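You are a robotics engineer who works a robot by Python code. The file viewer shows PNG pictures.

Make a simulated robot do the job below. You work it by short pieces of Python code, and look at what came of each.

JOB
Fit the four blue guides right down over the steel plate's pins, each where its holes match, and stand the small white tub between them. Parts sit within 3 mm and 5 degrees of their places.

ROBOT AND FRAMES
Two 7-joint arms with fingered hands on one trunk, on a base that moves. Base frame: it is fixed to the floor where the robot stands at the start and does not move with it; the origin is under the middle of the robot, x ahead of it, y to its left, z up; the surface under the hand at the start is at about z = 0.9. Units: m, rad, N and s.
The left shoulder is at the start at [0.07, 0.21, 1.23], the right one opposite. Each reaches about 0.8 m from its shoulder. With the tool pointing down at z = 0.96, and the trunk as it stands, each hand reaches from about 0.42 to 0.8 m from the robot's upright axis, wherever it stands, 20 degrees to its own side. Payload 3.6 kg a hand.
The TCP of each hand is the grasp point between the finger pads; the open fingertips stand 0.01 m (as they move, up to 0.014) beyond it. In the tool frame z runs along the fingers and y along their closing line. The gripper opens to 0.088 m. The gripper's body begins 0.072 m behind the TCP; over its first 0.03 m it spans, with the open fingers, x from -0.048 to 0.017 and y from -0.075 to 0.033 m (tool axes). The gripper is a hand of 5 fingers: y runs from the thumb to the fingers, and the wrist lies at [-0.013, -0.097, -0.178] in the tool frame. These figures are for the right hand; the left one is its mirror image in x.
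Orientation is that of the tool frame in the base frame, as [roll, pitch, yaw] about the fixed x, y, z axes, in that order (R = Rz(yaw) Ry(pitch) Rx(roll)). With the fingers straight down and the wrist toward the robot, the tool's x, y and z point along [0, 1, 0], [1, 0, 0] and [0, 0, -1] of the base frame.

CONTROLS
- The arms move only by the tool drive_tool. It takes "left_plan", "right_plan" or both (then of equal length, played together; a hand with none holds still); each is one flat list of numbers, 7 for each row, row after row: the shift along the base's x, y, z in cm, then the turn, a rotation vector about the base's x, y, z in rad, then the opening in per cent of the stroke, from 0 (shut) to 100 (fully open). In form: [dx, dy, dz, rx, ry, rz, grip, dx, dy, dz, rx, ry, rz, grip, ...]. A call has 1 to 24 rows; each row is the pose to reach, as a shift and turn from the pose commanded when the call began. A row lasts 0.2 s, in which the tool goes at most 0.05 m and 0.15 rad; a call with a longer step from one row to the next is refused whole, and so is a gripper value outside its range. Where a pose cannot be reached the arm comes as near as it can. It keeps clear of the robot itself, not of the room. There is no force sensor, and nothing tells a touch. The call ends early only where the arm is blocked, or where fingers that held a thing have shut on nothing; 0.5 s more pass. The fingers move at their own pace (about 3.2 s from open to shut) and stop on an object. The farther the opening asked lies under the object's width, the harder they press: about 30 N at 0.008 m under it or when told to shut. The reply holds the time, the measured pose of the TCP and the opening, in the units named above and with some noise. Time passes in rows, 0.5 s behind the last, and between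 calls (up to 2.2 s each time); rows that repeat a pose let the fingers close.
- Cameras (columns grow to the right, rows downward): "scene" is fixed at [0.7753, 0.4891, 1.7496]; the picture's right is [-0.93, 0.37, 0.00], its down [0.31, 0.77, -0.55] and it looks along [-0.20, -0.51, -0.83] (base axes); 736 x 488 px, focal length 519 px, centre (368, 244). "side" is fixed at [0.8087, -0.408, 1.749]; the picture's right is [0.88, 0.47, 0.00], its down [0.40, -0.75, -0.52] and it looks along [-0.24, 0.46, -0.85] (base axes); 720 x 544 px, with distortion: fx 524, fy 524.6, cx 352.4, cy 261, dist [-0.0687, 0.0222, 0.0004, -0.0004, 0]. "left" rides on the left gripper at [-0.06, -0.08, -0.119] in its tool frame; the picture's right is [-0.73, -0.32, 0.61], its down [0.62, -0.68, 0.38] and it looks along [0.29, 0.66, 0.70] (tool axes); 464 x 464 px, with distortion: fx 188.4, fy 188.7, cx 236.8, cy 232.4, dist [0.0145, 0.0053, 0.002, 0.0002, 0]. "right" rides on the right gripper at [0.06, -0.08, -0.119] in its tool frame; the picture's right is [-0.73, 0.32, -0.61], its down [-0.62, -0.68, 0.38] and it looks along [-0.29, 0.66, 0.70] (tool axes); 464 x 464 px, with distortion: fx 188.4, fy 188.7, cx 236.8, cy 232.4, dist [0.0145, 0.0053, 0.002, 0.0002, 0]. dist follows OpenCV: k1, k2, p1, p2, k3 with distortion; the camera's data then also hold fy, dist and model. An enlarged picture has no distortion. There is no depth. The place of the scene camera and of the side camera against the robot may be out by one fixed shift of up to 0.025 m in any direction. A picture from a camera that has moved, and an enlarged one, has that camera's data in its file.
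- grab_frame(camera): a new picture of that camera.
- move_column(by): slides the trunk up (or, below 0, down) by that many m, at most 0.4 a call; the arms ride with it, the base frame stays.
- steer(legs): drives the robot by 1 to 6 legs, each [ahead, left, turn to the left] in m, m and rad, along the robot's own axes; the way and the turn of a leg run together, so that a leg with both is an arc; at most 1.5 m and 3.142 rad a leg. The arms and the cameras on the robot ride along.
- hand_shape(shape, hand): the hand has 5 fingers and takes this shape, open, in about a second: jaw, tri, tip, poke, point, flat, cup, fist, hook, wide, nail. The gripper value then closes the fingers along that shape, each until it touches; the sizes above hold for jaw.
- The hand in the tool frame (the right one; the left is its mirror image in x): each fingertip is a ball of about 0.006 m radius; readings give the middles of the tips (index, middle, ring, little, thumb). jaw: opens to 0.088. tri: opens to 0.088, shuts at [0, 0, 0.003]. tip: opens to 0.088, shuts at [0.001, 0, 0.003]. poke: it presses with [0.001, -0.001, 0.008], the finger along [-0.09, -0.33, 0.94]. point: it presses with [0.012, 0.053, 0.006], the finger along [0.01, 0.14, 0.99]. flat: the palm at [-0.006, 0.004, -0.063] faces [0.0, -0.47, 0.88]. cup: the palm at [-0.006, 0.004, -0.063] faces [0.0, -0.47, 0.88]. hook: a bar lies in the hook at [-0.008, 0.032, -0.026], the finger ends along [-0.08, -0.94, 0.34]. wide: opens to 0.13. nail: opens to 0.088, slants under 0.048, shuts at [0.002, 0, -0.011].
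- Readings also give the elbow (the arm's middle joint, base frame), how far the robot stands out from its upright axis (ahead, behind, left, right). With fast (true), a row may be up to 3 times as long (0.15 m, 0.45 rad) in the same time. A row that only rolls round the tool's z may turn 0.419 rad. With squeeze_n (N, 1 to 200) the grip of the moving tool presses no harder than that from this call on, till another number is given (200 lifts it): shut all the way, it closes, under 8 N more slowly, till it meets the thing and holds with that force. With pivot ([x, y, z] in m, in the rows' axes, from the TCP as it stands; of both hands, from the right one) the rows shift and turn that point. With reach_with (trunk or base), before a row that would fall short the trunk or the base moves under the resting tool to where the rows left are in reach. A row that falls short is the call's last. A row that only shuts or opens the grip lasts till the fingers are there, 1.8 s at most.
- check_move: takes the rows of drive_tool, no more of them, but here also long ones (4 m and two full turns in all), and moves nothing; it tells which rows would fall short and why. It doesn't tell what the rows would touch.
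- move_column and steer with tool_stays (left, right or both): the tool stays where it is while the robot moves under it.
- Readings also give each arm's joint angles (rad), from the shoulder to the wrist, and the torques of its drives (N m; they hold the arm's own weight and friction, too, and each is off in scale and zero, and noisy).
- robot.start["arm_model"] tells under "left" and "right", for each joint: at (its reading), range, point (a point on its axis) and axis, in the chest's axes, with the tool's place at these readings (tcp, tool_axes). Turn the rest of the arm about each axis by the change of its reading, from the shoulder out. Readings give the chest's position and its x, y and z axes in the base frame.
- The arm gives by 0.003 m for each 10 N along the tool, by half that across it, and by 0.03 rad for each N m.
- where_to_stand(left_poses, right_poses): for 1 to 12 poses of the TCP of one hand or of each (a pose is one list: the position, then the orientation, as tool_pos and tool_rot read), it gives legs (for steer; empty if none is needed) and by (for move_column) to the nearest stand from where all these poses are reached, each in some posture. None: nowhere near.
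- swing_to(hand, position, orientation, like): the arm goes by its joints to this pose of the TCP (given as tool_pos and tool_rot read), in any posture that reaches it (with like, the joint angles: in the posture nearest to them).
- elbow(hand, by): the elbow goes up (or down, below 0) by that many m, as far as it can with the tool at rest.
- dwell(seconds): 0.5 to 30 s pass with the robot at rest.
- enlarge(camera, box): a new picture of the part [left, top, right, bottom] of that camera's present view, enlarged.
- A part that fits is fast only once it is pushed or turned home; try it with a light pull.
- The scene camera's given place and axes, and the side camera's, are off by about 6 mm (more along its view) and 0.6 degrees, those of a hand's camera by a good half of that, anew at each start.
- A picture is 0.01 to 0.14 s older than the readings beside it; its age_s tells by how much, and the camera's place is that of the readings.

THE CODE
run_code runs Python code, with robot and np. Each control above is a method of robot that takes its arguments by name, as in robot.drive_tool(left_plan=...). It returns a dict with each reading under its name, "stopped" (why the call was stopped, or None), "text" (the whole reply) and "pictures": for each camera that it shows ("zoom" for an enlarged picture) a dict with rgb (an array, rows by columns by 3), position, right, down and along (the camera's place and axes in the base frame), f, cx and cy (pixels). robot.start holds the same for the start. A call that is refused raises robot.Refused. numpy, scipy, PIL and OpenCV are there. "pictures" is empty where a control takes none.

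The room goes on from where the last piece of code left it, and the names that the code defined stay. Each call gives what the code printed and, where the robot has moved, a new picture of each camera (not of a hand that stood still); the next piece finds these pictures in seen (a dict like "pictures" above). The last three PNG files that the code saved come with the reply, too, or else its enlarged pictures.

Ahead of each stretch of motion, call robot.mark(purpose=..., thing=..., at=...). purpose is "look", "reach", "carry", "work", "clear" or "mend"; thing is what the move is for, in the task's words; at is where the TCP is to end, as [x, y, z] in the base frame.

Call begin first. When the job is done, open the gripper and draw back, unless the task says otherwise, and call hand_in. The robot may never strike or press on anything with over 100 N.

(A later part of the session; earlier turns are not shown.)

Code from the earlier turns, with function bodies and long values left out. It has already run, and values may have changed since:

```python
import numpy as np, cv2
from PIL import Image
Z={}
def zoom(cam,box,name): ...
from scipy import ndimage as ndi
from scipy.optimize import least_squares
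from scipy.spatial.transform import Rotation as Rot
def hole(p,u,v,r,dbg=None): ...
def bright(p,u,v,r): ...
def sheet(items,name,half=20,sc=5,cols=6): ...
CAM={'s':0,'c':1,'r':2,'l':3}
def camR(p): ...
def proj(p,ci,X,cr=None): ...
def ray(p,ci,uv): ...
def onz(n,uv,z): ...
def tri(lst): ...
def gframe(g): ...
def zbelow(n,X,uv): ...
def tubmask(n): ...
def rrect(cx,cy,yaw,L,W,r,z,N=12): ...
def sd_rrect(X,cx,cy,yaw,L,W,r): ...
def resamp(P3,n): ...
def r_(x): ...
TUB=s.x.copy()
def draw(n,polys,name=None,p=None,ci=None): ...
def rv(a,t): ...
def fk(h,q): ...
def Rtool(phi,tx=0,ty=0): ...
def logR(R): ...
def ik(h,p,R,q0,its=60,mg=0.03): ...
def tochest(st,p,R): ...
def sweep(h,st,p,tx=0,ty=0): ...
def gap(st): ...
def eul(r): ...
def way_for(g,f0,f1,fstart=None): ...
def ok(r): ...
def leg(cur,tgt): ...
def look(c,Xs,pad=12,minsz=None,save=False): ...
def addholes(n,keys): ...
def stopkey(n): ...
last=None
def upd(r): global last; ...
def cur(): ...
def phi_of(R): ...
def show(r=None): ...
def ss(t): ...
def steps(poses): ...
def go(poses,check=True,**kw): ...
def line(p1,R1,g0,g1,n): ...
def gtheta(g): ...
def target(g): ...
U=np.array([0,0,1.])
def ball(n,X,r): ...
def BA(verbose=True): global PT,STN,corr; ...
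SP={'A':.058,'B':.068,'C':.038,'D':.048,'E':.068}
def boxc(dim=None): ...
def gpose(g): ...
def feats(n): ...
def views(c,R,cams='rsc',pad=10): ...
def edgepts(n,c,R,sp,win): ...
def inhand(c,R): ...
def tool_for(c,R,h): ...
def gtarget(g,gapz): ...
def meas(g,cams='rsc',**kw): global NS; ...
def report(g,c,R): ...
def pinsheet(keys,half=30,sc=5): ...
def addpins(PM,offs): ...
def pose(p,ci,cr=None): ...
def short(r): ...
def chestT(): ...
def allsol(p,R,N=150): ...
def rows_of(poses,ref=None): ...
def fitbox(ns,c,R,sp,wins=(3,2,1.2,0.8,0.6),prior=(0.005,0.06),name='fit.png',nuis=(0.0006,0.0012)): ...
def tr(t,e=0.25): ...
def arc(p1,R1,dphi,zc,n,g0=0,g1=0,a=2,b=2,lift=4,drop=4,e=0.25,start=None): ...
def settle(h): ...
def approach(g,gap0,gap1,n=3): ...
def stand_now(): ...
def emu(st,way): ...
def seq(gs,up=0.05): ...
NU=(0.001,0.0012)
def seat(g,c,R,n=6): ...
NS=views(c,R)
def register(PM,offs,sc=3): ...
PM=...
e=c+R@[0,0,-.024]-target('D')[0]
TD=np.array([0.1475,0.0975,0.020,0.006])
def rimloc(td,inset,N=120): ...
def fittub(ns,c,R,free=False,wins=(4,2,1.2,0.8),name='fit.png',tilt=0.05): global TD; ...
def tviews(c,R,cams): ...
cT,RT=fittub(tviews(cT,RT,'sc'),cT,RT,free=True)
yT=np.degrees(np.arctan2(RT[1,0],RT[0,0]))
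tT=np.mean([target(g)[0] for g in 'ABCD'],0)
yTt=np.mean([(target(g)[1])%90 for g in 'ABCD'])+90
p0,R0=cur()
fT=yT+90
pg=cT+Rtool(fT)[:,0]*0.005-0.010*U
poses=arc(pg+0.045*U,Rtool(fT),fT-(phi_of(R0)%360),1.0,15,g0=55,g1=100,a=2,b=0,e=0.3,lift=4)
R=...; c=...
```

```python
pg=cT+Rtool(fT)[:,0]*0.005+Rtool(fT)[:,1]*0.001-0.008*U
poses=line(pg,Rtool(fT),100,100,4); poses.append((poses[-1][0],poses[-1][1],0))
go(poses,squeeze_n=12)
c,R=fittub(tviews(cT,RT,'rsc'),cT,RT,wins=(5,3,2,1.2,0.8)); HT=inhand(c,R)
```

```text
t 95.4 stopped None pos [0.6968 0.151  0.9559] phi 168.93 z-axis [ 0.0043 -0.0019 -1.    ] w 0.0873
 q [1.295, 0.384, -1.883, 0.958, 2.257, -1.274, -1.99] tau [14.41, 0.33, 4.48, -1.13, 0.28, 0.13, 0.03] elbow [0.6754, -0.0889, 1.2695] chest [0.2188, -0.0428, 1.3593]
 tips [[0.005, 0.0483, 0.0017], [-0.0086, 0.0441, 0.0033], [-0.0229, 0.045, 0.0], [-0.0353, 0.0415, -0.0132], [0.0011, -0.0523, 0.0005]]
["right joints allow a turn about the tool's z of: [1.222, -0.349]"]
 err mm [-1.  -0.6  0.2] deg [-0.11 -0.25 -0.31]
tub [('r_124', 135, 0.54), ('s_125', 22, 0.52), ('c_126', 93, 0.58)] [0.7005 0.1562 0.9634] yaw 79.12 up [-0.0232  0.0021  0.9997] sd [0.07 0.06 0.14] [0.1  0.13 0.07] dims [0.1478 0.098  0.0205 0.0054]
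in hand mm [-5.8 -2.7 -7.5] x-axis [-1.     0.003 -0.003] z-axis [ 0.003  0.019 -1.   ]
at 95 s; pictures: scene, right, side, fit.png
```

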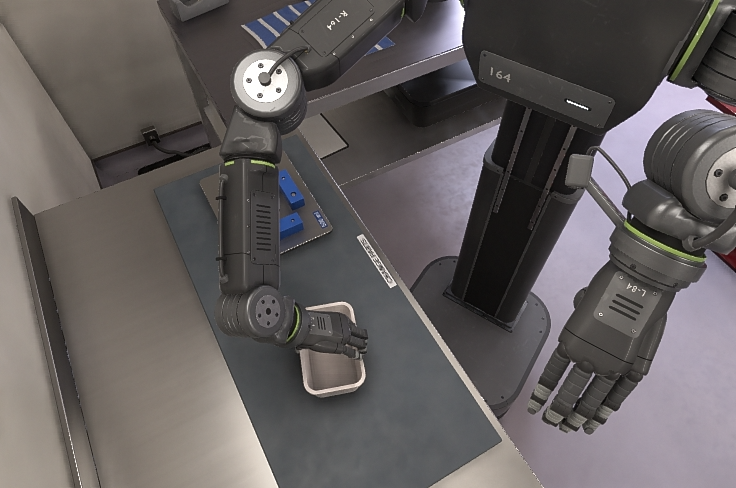

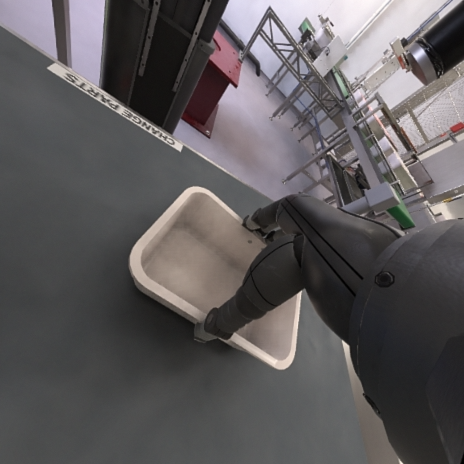

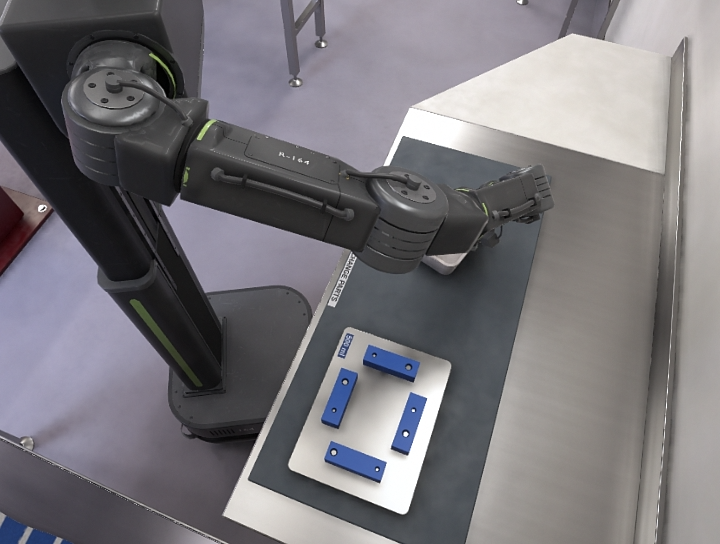

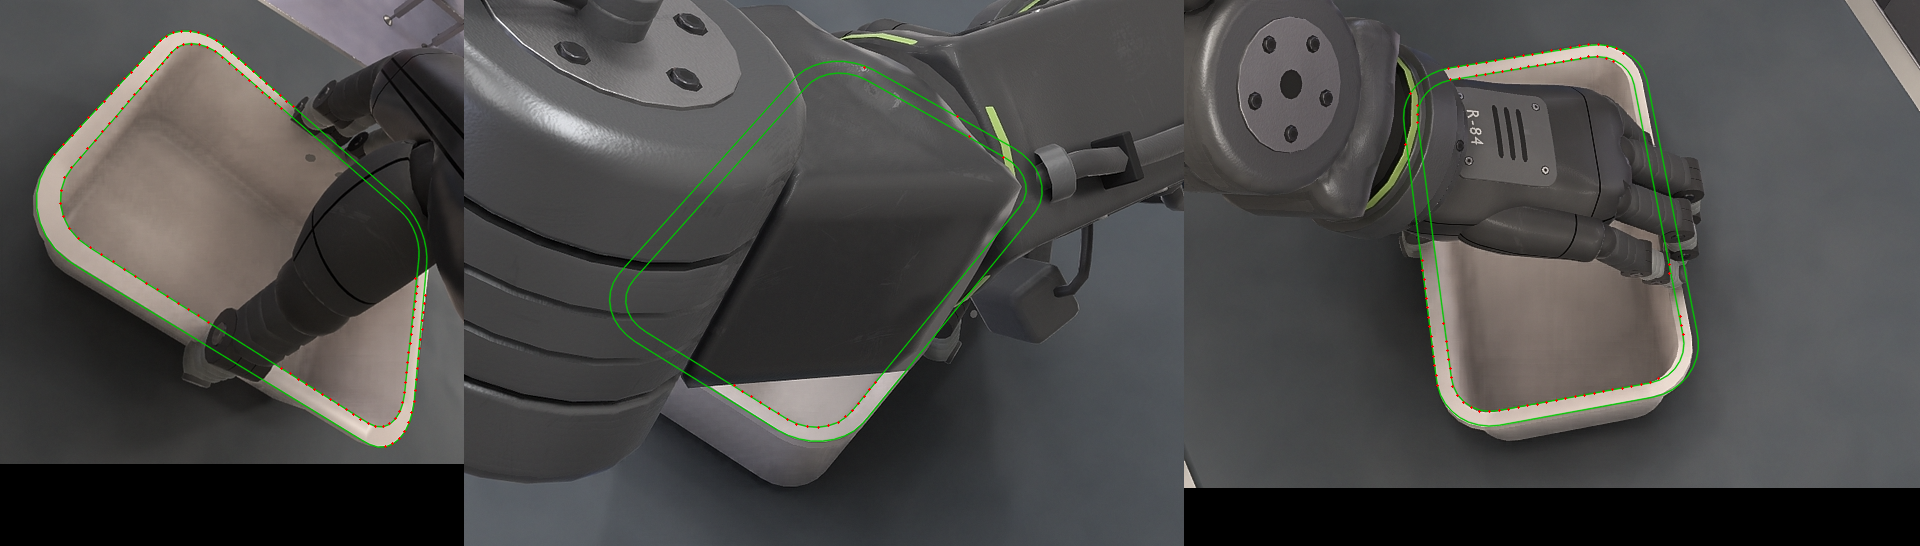

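```python
TD0=TD.copy()
c,R=fittub(['r_124','s_125','c_126'],cT+[0.002,0,0],RT,free=True,wins=(5,4,3,2,1.2,0.8)); print(TD-TD0); HT=inhand(c,R)
p,Rt=cur()
n=look('r',[p+Rt@[0,0.05,0],p+Rt@[0,-0.055,0]],pad=15,save=True)
n=look('c',[p+Rt@[0,0.05,0],p+Rt@[-0.06,0.05,0],p+Rt@[0.05,0.05,0]],pad=10,save=True)
```

```text
tub [('r_124', 138, 0.21), ('s_125', 24, 0.6), ('c_126', 125, 0.38)] [0.7016 0.1563 0.964 ] yaw 78.97 up [-0.0004 -0.0033  1.    ] sd [0.05 0.06 0.14] [0.1  0.14 0.06] dims [0.1479 0.0957 0.0203 0.0054]
[ 0.00009719 -0.00226437 -0.00023367 -0.00005402]
in hand mm [-6.1 -3.7 -8.1] x-axis [-1.     0.001 -0.004] z-axis [ 0.004 -0.005 -1.   ]
at 95 s; pictures: fit.png, r_127.png, c_128.png
```

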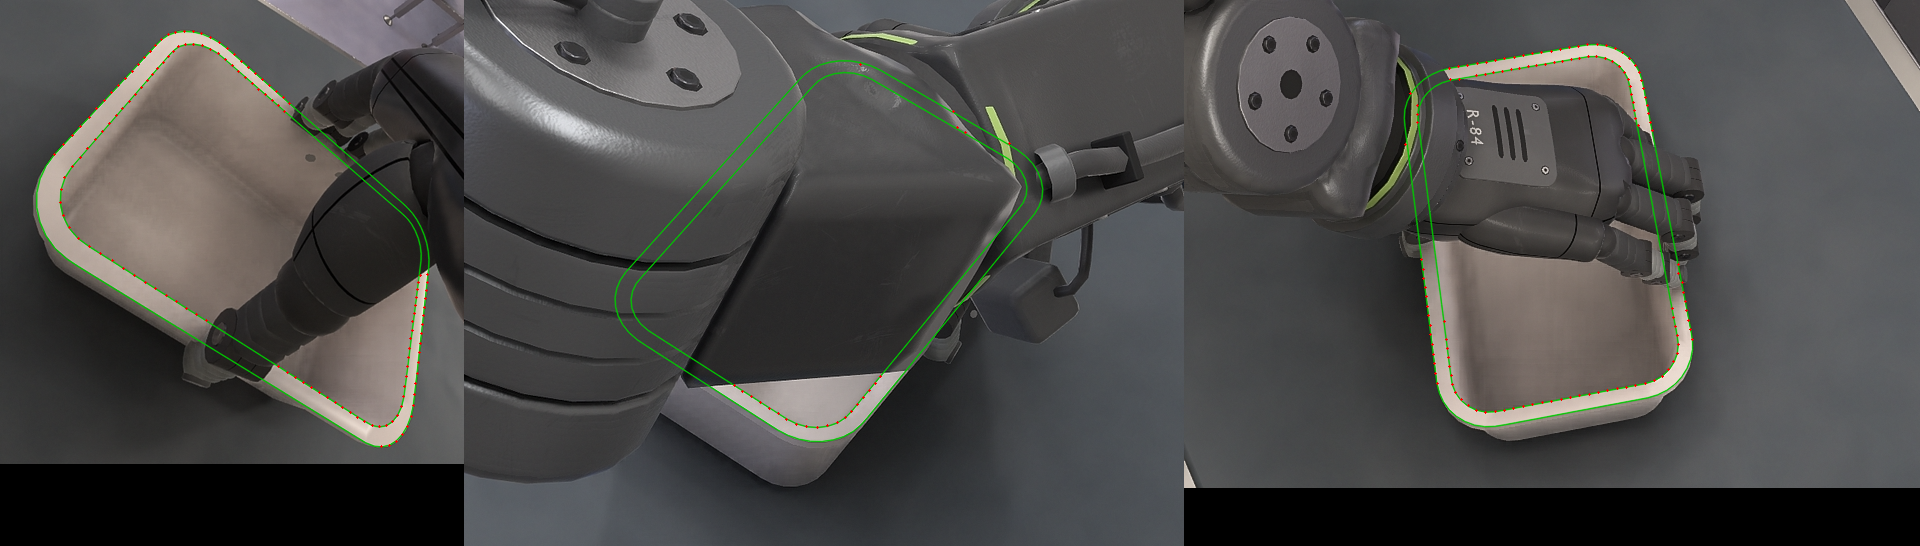

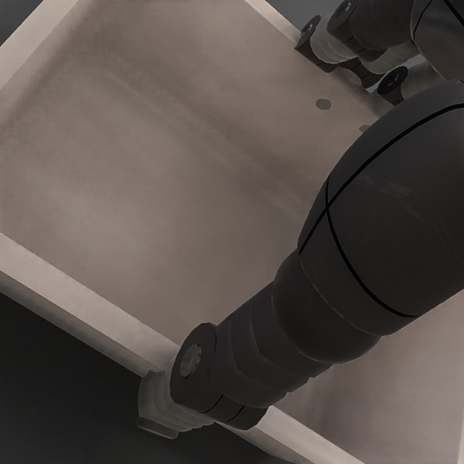

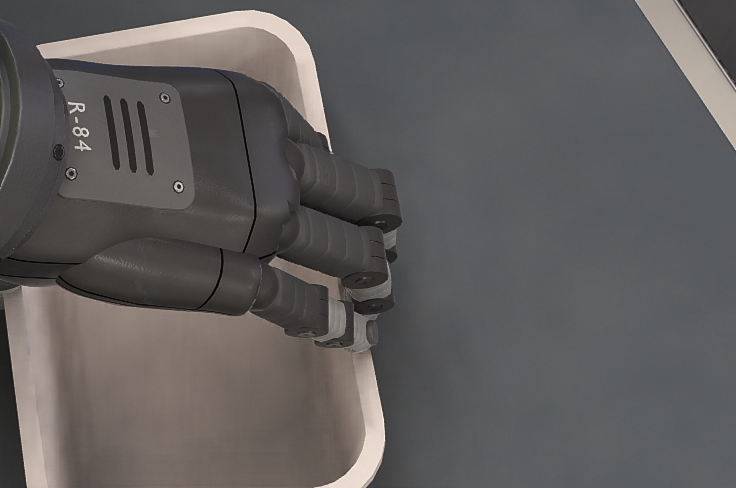

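```python
RTt=rv(U,np.radians(yTt)); zr=0.920+0.0552
pf,R1=tool_for(np.r_[tT[:2],zr],RTt,HT)
robot.mark(purpose='carry',thing='small white tub',at=[float(x) for x in pf])
p0,R0=cur()
def tmeas(cams='rsc',**kw):
    p,Rt=cur(); c,R=p+Rt@HT[0],Rt@HT[1]
    global NS
    NS=tviews(c,R,cams); c,R=fittub(NS,c,R,free=True,wins=(6,4,3,2,1.2,0.8),**kw)
    print('base minus place mm',((c-0.0552*R[:,2]-np.r_[tT[:2],0.920])*1000).round(1),'rim',((c-np.r_[tT[:2],zr])*1000).round(1),'rot err',np.degrees(logR(R@RTt.T)).round(2)); return c,R
go(line(np.r_[p0[:2],1.008],R0,0,0,4))
c,R=tmeas(); H2=inhand(c,R)
if np.linalg.norm(H2[0]-HT[0])<0.004 and R[2,2]>0.998:
    HT=H2; p1,R1=tool_for(np.r_[tT[:2],zr+0.031],RTt,HT)
    poses=arc(p1,R1,18,1.008,14,a=0,b=1,e=0.35,drop=3); print(steps(poses))
    if go(poses): c,R=tmeas(); HT=inhand(c,R)
```

```text
t 96.8 stopped None pos [0.6957 0.1508 1.0067] phi 168.82 z-axis [ 0.0023 -0.0015 -1.    ] w 0.0799
 q [1.407, 0.457, -1.887, 1.122, 2.272, -1.29, -1.892] tau [15.41, 0.27, 5.73, -1.0, 0.5, 0.01, 0.03] elbow [0.6884, -0.1075, 1.3039] chest [0.2199, -0.0421, 1.3579]
 tips [[0.005, 0.0483, 0.0017], [-0.0093, 0.0452, 0.0033], [-0.0229, 0.045, 0.0], [-0.0348, 0.0407, -0.0117], [0.0007, -0.0506, 0.0013]]
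["right joints allow a turn about the tool's z of: [1.222, -0.349]"]
 err mm [-1.1 -0.2 -1.3] deg [ 0.02  0.11 -0.11]
tub [('r_129', 139, 0.22), ('s_130', 8, 0.91), ('c_131', 117, 0.34)] [0.6994 0.1561 1.0137] yaw 78.72 up [ 0.0176 -0.0239  0.9996] sd [0.06 0.12 0.24] [0.13 0.16 0.06] dims [0.1482 0.0955 0.0203 0.0054]
base minus place mm [-21.1 354.1  38.5] rim [-20.1 352.8  38.5] rot err [  1.19   1.22 -18.49]
in hand mm [-5.9 -2.6 -7. ] x-axis [-1.    -0.002 -0.021] z-axis [ 0.021 -0.024 -0.999]
[0.042 0.038]
t 100.7 stopped None pos [ 0.719  -0.203   0.9999] phi -172.71 z-axis [ 0.0235 -0.0212 -0.9995] w 0.0791
 q [1.73, 1.274, -2.368, 1.644, 2.012, -1.403, -2.48] tau [8.73, -1.63, 5.21, -0.66, 0.25, -0.15, 0.1] elbow [0.6513, -0.3488, 1.3563] chest [0.2202, -0.0444, 1.3594]
 tips [[0.005, 0.0483, 0.0031], [-0.0082, 0.044, 0.0039], [-0.0228, 0.0457, 0.0014], [-0.0362, 0.0415, -0.0131], [0.0004, -0.0515, 0.0015]]
["right joints allow a turn about the tool's z of: [2.094, -0.349]"]
 err mm [ 1.2 -0.   0.6] deg [-0.2   0.2  -0.03]
tub [('r_132', 134, 0.23), ('s_133', 49, 0.44), ('c_134', 66, 0.26)] [ 0.7208 -0.1964  1.0061] yaw 97.47 up [-0.0041 -0.0199  0.9998] sd [0.06 0.06 0.19] [0.13 0.15 0.07] dims [0.1477 0.0956 0.0204 0.0054]
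base minus place mm [ 1.6  1.4 30.9] rim [ 1.3  0.3 30.9] rot err [ 1.14 -0.24  0.24]
in hand mm [-6.2 -2.8 -6.3] x-axis [-0.999  0.003 -0.043] z-axis [ 0.043 -0.014 -0.999]
at 101 s; pictures: scene, right, side, fit.png
```

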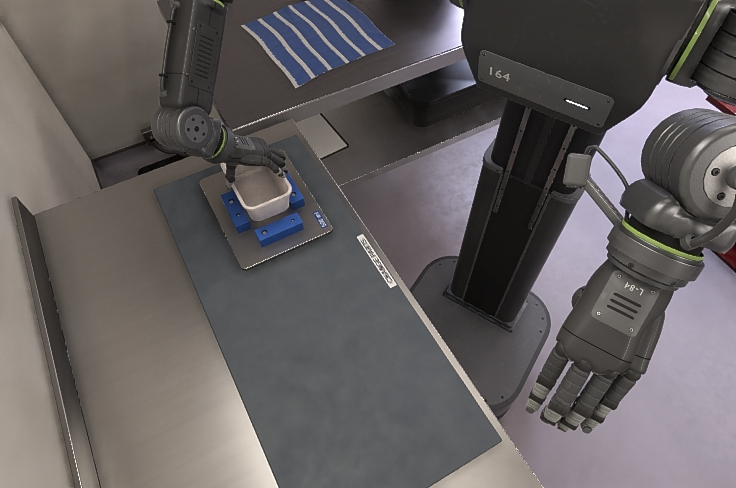

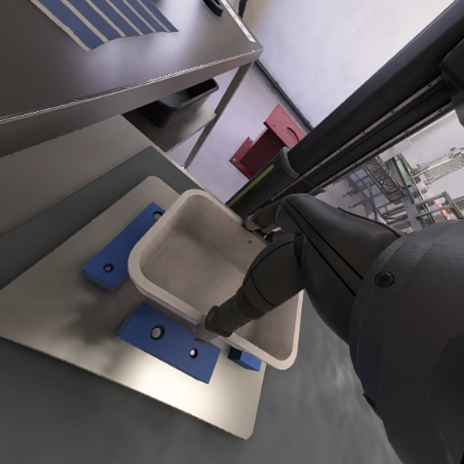

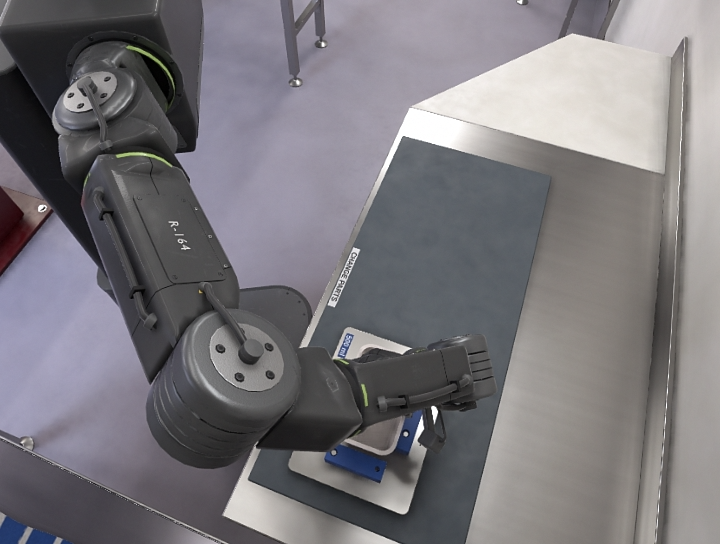

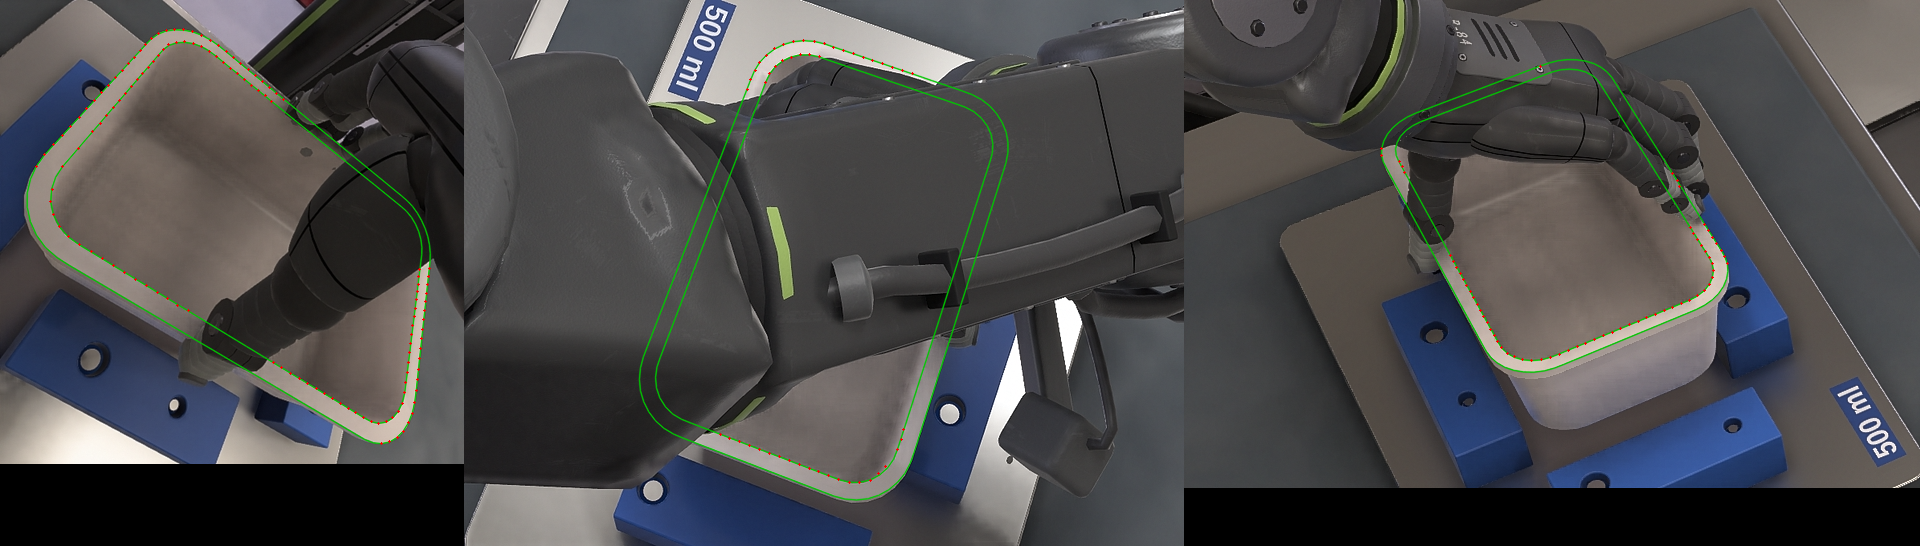

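```python
pa,R1=tool_for(np.r_[tT[:2],zr+0.029],RTt,HT); pb,_=tool_for(np.r_[tT[:2],zr-0.0008],RTt,HT)
poses=[(pa,R1,0)]+[(pa+(pb-pa)*ss(i/6),R1,0) for i in range(1,7)]; print(steps(poses))
if go(poses): c,R=tmeas(); HT=inhand(c,R)
```

```text
[0.007 0.021]
t 102.6 stopped None pos [ 0.716  -0.2031  0.9683] phi -172.76 z-axis [ 0.0204 -0.0367 -0.9991] w 0.0796
 q [1.621, 1.211, -2.363, 1.581, 2.03, -1.325, -2.506] tau [8.86, -0.51, 4.69, -1.18, 0.24, -0.07, 0.01] elbow [0.6587, -0.3333, 1.3455] chest [0.2201, -0.0444, 1.3594]
 tips [[0.0049, 0.0477, 0.0024], [-0.0082, 0.044, 0.0039], [-0.0228, 0.0457, 0.0014], [-0.0362, 0.0415, -0.0131], [-0.0001, -0.0512, 0.0013]]
["right joints allow a turn about the tool's z of: [1.92, -1.222]"]
 err mm [-1.6  0.3 -0. ] deg [ 0.25 -0.06  0.17]
tub [('r_135', 133, 0.2), ('s_136', 42, 0.32), ('c_137', 62, 0.3)] [ 0.7187 -0.1963  0.9749] yaw 97.43 up [-0.005   0.0003  1.    ] sd [0.08 0.07 0.27] [0.18 0.16 0.08] dims [0.1476 0.0956 0.0204 0.0054]
base minus place mm [-0.5  0.4 -0.3] rim [-0.8  0.4 -0.3] rot err [-0.02 -0.29  0.2 ]
in hand mm [-6.1 -3.6 -6.8] x-axis [-0.999  0.003 -0.038] z-axis [ 0.038 -0.011 -0.999]
at 103 s; pictures: scene, right, side, fit.png
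```

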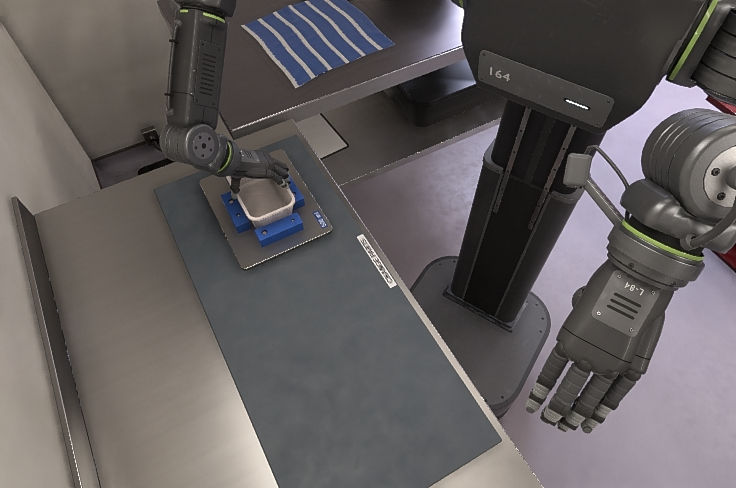

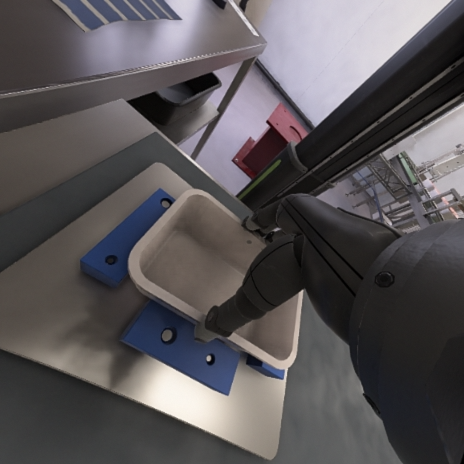

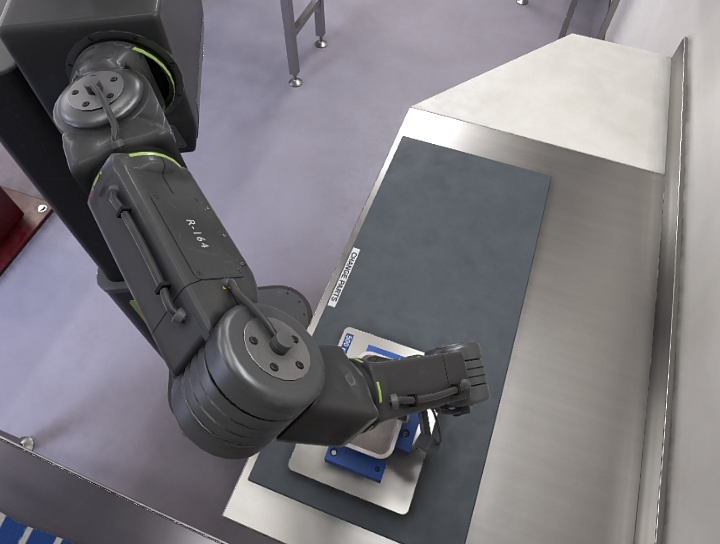

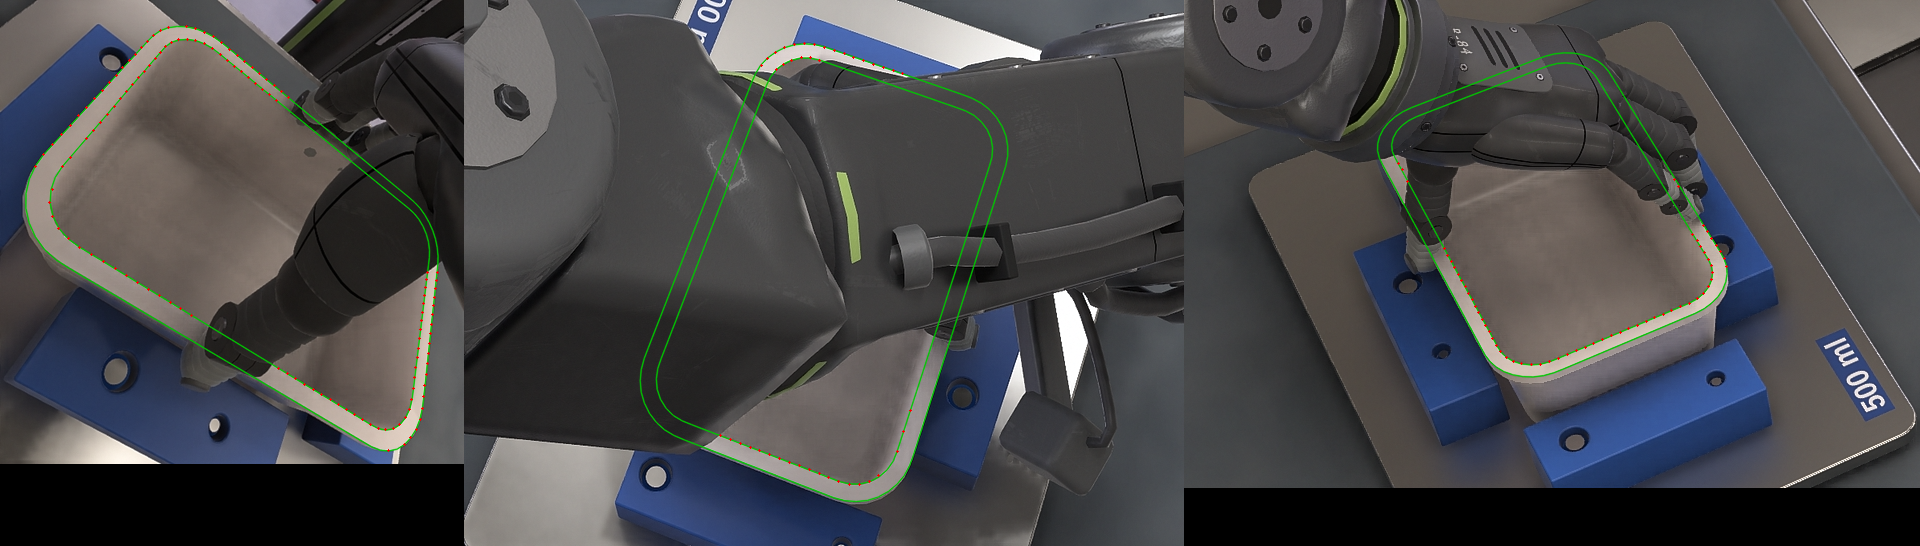

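```python
robot.mark(purpose='clear',thing='small white tub',at=[0.68,-0.02,1.10])
upd(robot.drive_tool(right_plan=[0.14,0,0,0,0,0,0, 0.14,0,0,0,0,0,100])); show()
TD=TD0.copy(); c,R=tmeas()
```

```text
t 104.4 stopped None pos [ 0.7183 -0.2034  0.969 ] phi -172.64 z-axis [ 0.0208 -0.0397 -0.999 ] w 0.1295
 q [1.62, 1.208, -2.361, 1.576, 2.032, -1.328, -2.51] tau [9.22, -0.31, 4.67, -1.02, 0.2, -0.18, 0.05] elbow [0.6592, -0.3357, 1.3442] chest [0.2202, -0.0444, 1.3594]
 tips [[0.0044, 0.0698, -0.0121], [-0.0091, 0.0707, -0.0109], [-0.0233, 0.0711, -0.0138], [-0.0391, 0.0653, -0.0328], [-0.001, -0.0715, -0.0127]]
tub [('r_138', 135, 0.22), ('s_139', 44, 0.45), ('c_140', 70, 0.2)] [ 0.7193 -0.1965  0.9746] yaw 97.8 up [0.0007 0.0007 1.    ] sd [0.07 0.07 0.26] [0.17 0.16 0.08] dims [0.1478 0.0979 0.0206 0.0055]
base minus place mm [-0.2  0.1 -0.6] rim [-0.2  0.2 -0.6] rot err [-0.04  0.04  0.57]
at 104 s; pictures: scene, right, side, fit.png
```

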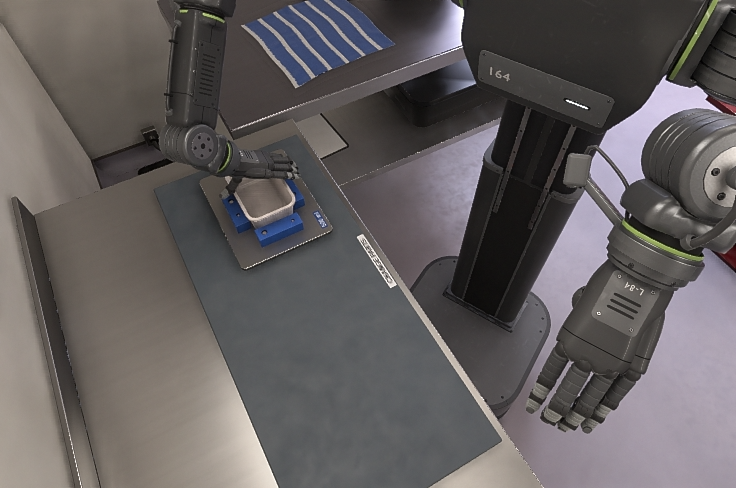

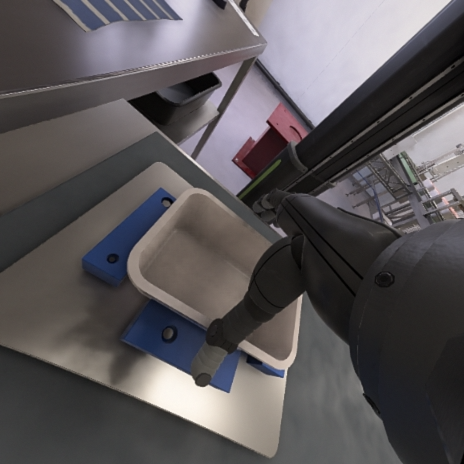

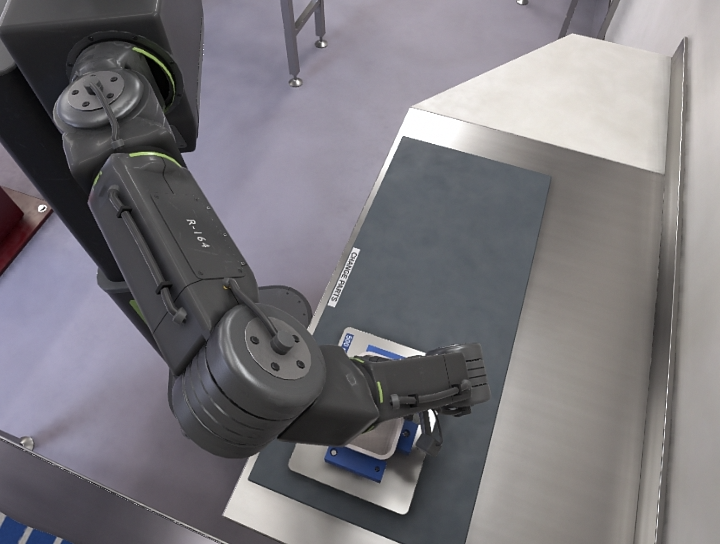

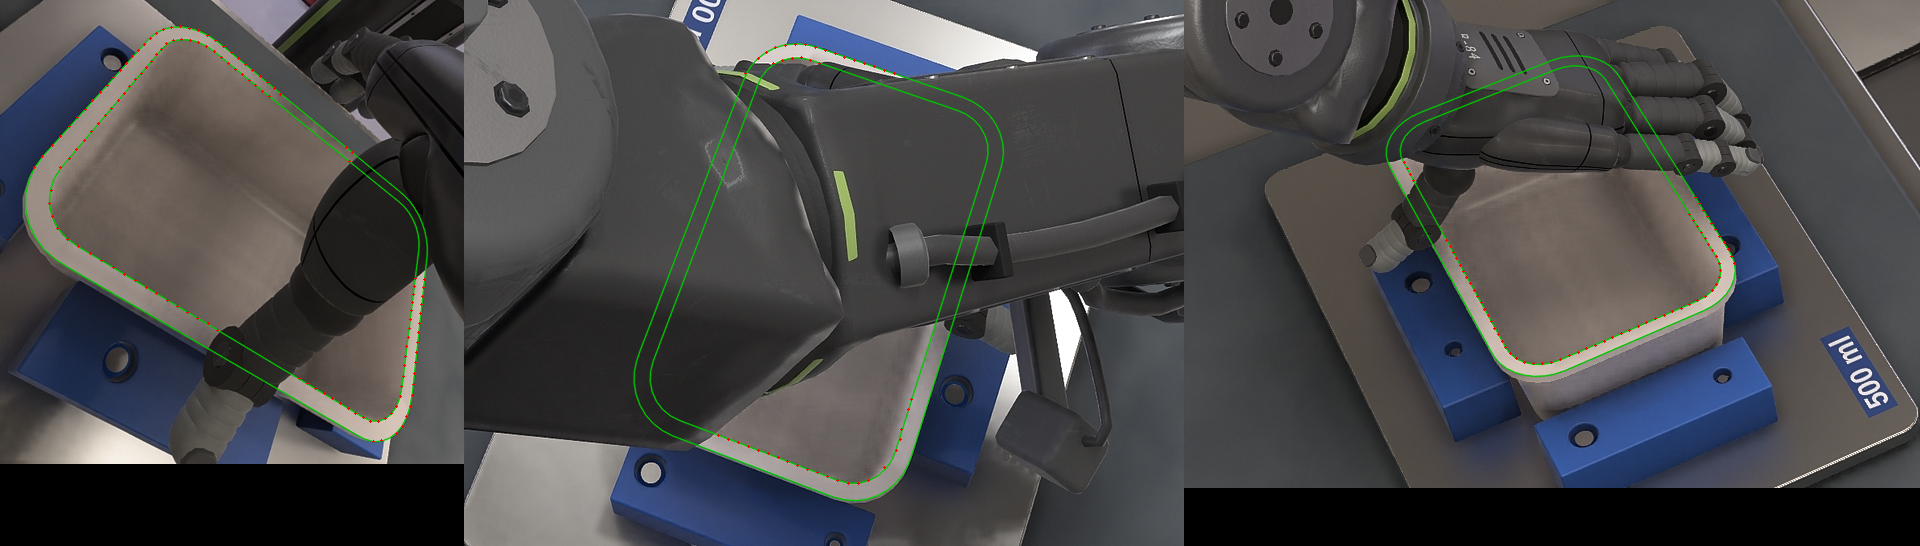

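```python
p0,R0=cur(); p1=np.array([0.66,0.03,1.09]); R1=Rtool(120); w=logR(R1@R0.T); n=14
poses=[]
for i in range(1,n+1):
    s=tr((i-2)/(n-2),0.3)
    poses.append((np.r_[(p0+(p1-p0)*s)[:2],p0[2]+0.032*ss(i/3)+(p1[2]-p0[2]-0.032)*s],Rot.from_rotvec(w*s).as_matrix()@R0,100))
robot.mark(purpose='clear',thing='small white tub',at=[float(x) for x in p1])
print(steps(poses))
if go(poses):
    c,R=fittub(tviews(c,R,'sc'),c,R,free=True,name=None); print('tub minus place mm',((c-np.r_[tT[:2],cT[2]+0.0109])*1000).round(1),'deg',np.degrees(logR(R@RTt.T)).round(2))
    for g in 'ABCD':
        cg,Rg=gtarget(g,-0.0215); cg,Rg=fitbox(views(cg,Rg,'sc'),cg,Rg,SP[g],wins=(1.5,1,0.8,0.6),name=None); report(g,cg,Rg)
    for k in 'sc': look(k,rrect(tT[0],tT[1],np.radians(yTt),0.27,0.21,0.01,0.93),pad=8,save=True)
```

```text
[0.031 0.14 ]
t 107.6 stopped None pos [0.659  0.0307 1.0906] phi 120.00 z-axis [ 0.0037 -0.0043 -1.    ] w 0.1295
 q [1.789, 1.155, -2.147, 2.054, 2.0, -0.714, -0.913] tau [10.46, -1.16, 6.04, -0.13, 0.19, 0.56, 0.08] elbow [0.6708, -0.3156, 1.3788] chest [0.2194, -0.0442, 1.3617]
 tips [[0.0044, 0.0698, -0.0121], [-0.0091, 0.0707, -0.0109], [-0.0233, 0.0711, -0.0138], [-0.0394, 0.0654, -0.0329], [-0.0006, -0.0704, -0.0141]]
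["right joints allow a turn about the tool's z of: [0.349, -2.618]"]
 err mm [-1.   0.7  0.6] deg [-0.25 -0.21 -0.  ]
tub [('s_141', 161, 0.19), ('c_142', 79, 0.26)] [ 0.7193 -0.1965  0.9746] yaw 97.83 up [-0.0048  0.0003  1.    ] sd [0.04 0.04 0.11] [0.09 0.27 0.06] dims [0.1477 0.0979 0.0205 0.0054]
tub minus place mm [-0.1  0.2  0.1] deg [-0.02 -0.28  0.6 ]
fit [('s_143', 42, 0.43), ('c_144', 107, 0.27)] shift mm [-0.11  0.51  0.02] rot deg [-0.34 -0.02 -0.06] sd [0.08 0.06 0.09] [0.44 0.18 0.11] handcam [-0.  0. -0.  0.  0.  0.]
hole bottoms minus pin tops mm: big [ -0.04   0.34 -21.5 ] small [ -0.16   0.39 -21.47] rot err [-0.34 -0.02 -0.06]
fit [('s_145', 149, 0.56), ('c_146', 0, 0)] shift mm [-0.28  0.58 -1.7 ] rot deg [-0.3  -0.18  0.03] sd [0.13 0.24 1.41] [0.27 0.9  0.17] handcam [-0. -0.  0.  0. -0.  0.]
hole bottoms minus pin tops mm: big [ -0.29   0.42 -23.28] small [ -0.11   0.48 -23.11] rot err [-0.3  -0.18  0.03]
fit [('s_147', 83, 0.36), ('c_148', 87, 0.3)] shift mm [0.41 0.54 0.14] rot deg [ 0.02  0.03 -0.29] sd [0.04 0.06 0.09] [0.17 0.43 0.08] handcam [ 0.  0.  0. -0. -0.  0.]
hole bottoms minus pin tops mm: big [  0.32   0.47 -21.37] small [  0.49   0.63 -21.35] rot err [ 0.02  0.03 -0.29]
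fit [('s_149', 98, 0.34), ('c_150', 0, 0)] shift mm [-0.3   0.89 -1.65] rot deg [-0.48 -1.17  0.66] sd [0.29 0.41 1.67] [0.39 0.74 0.12] handcam [ 0.  0.  0.  0. -0. -0.]
hole bottoms minus pin tops mm: big [ -0.09   0.73 -23.41] small [  0.47   0.65 -22.88] rot err [-0.48 -1.17  0.66]
at 108 s; pictures: scene, right, side, s_151.png, c_152.png
```

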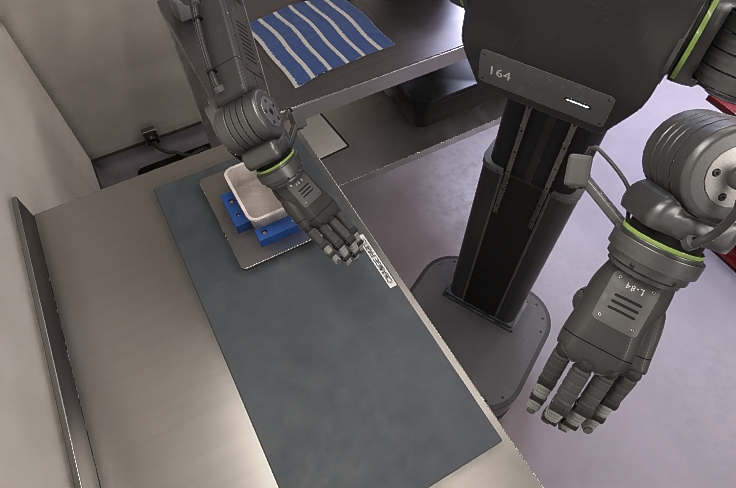

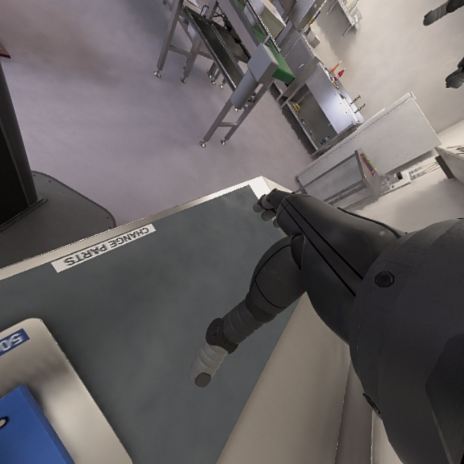

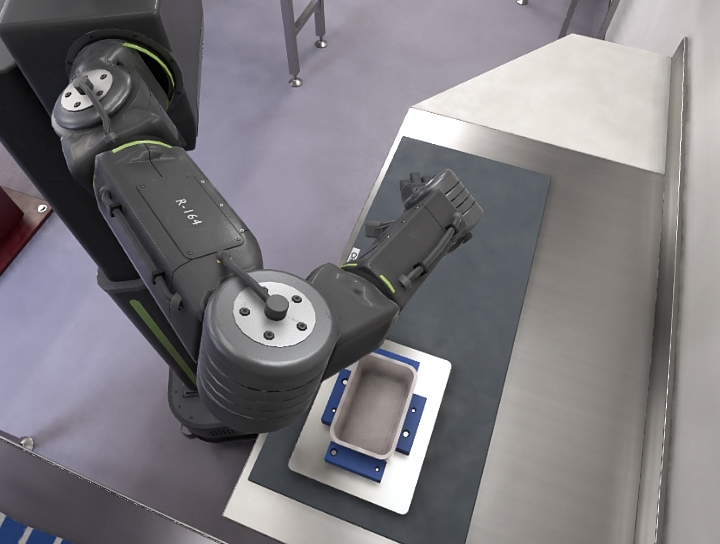

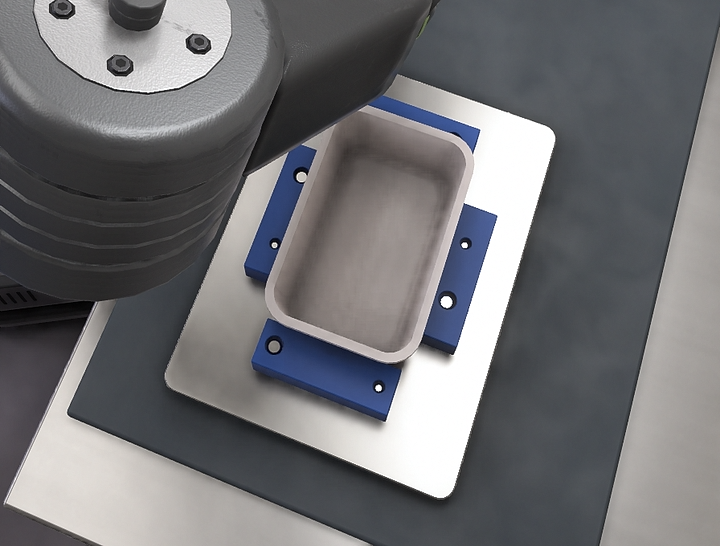

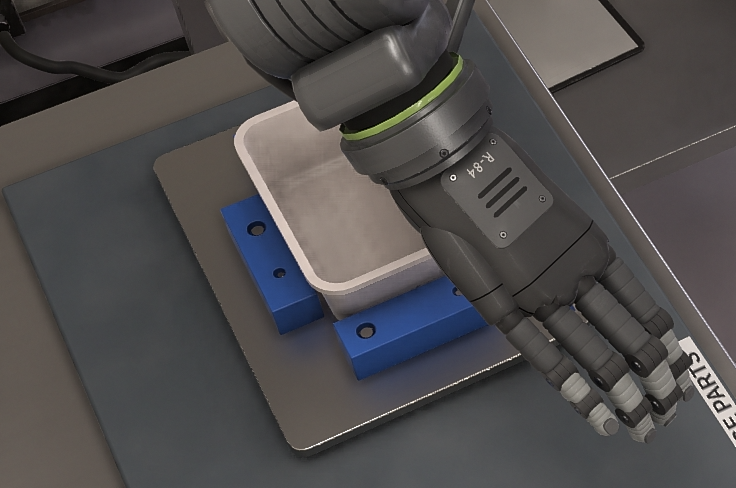

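Request:
hand_in()

```text
Handed in.
```

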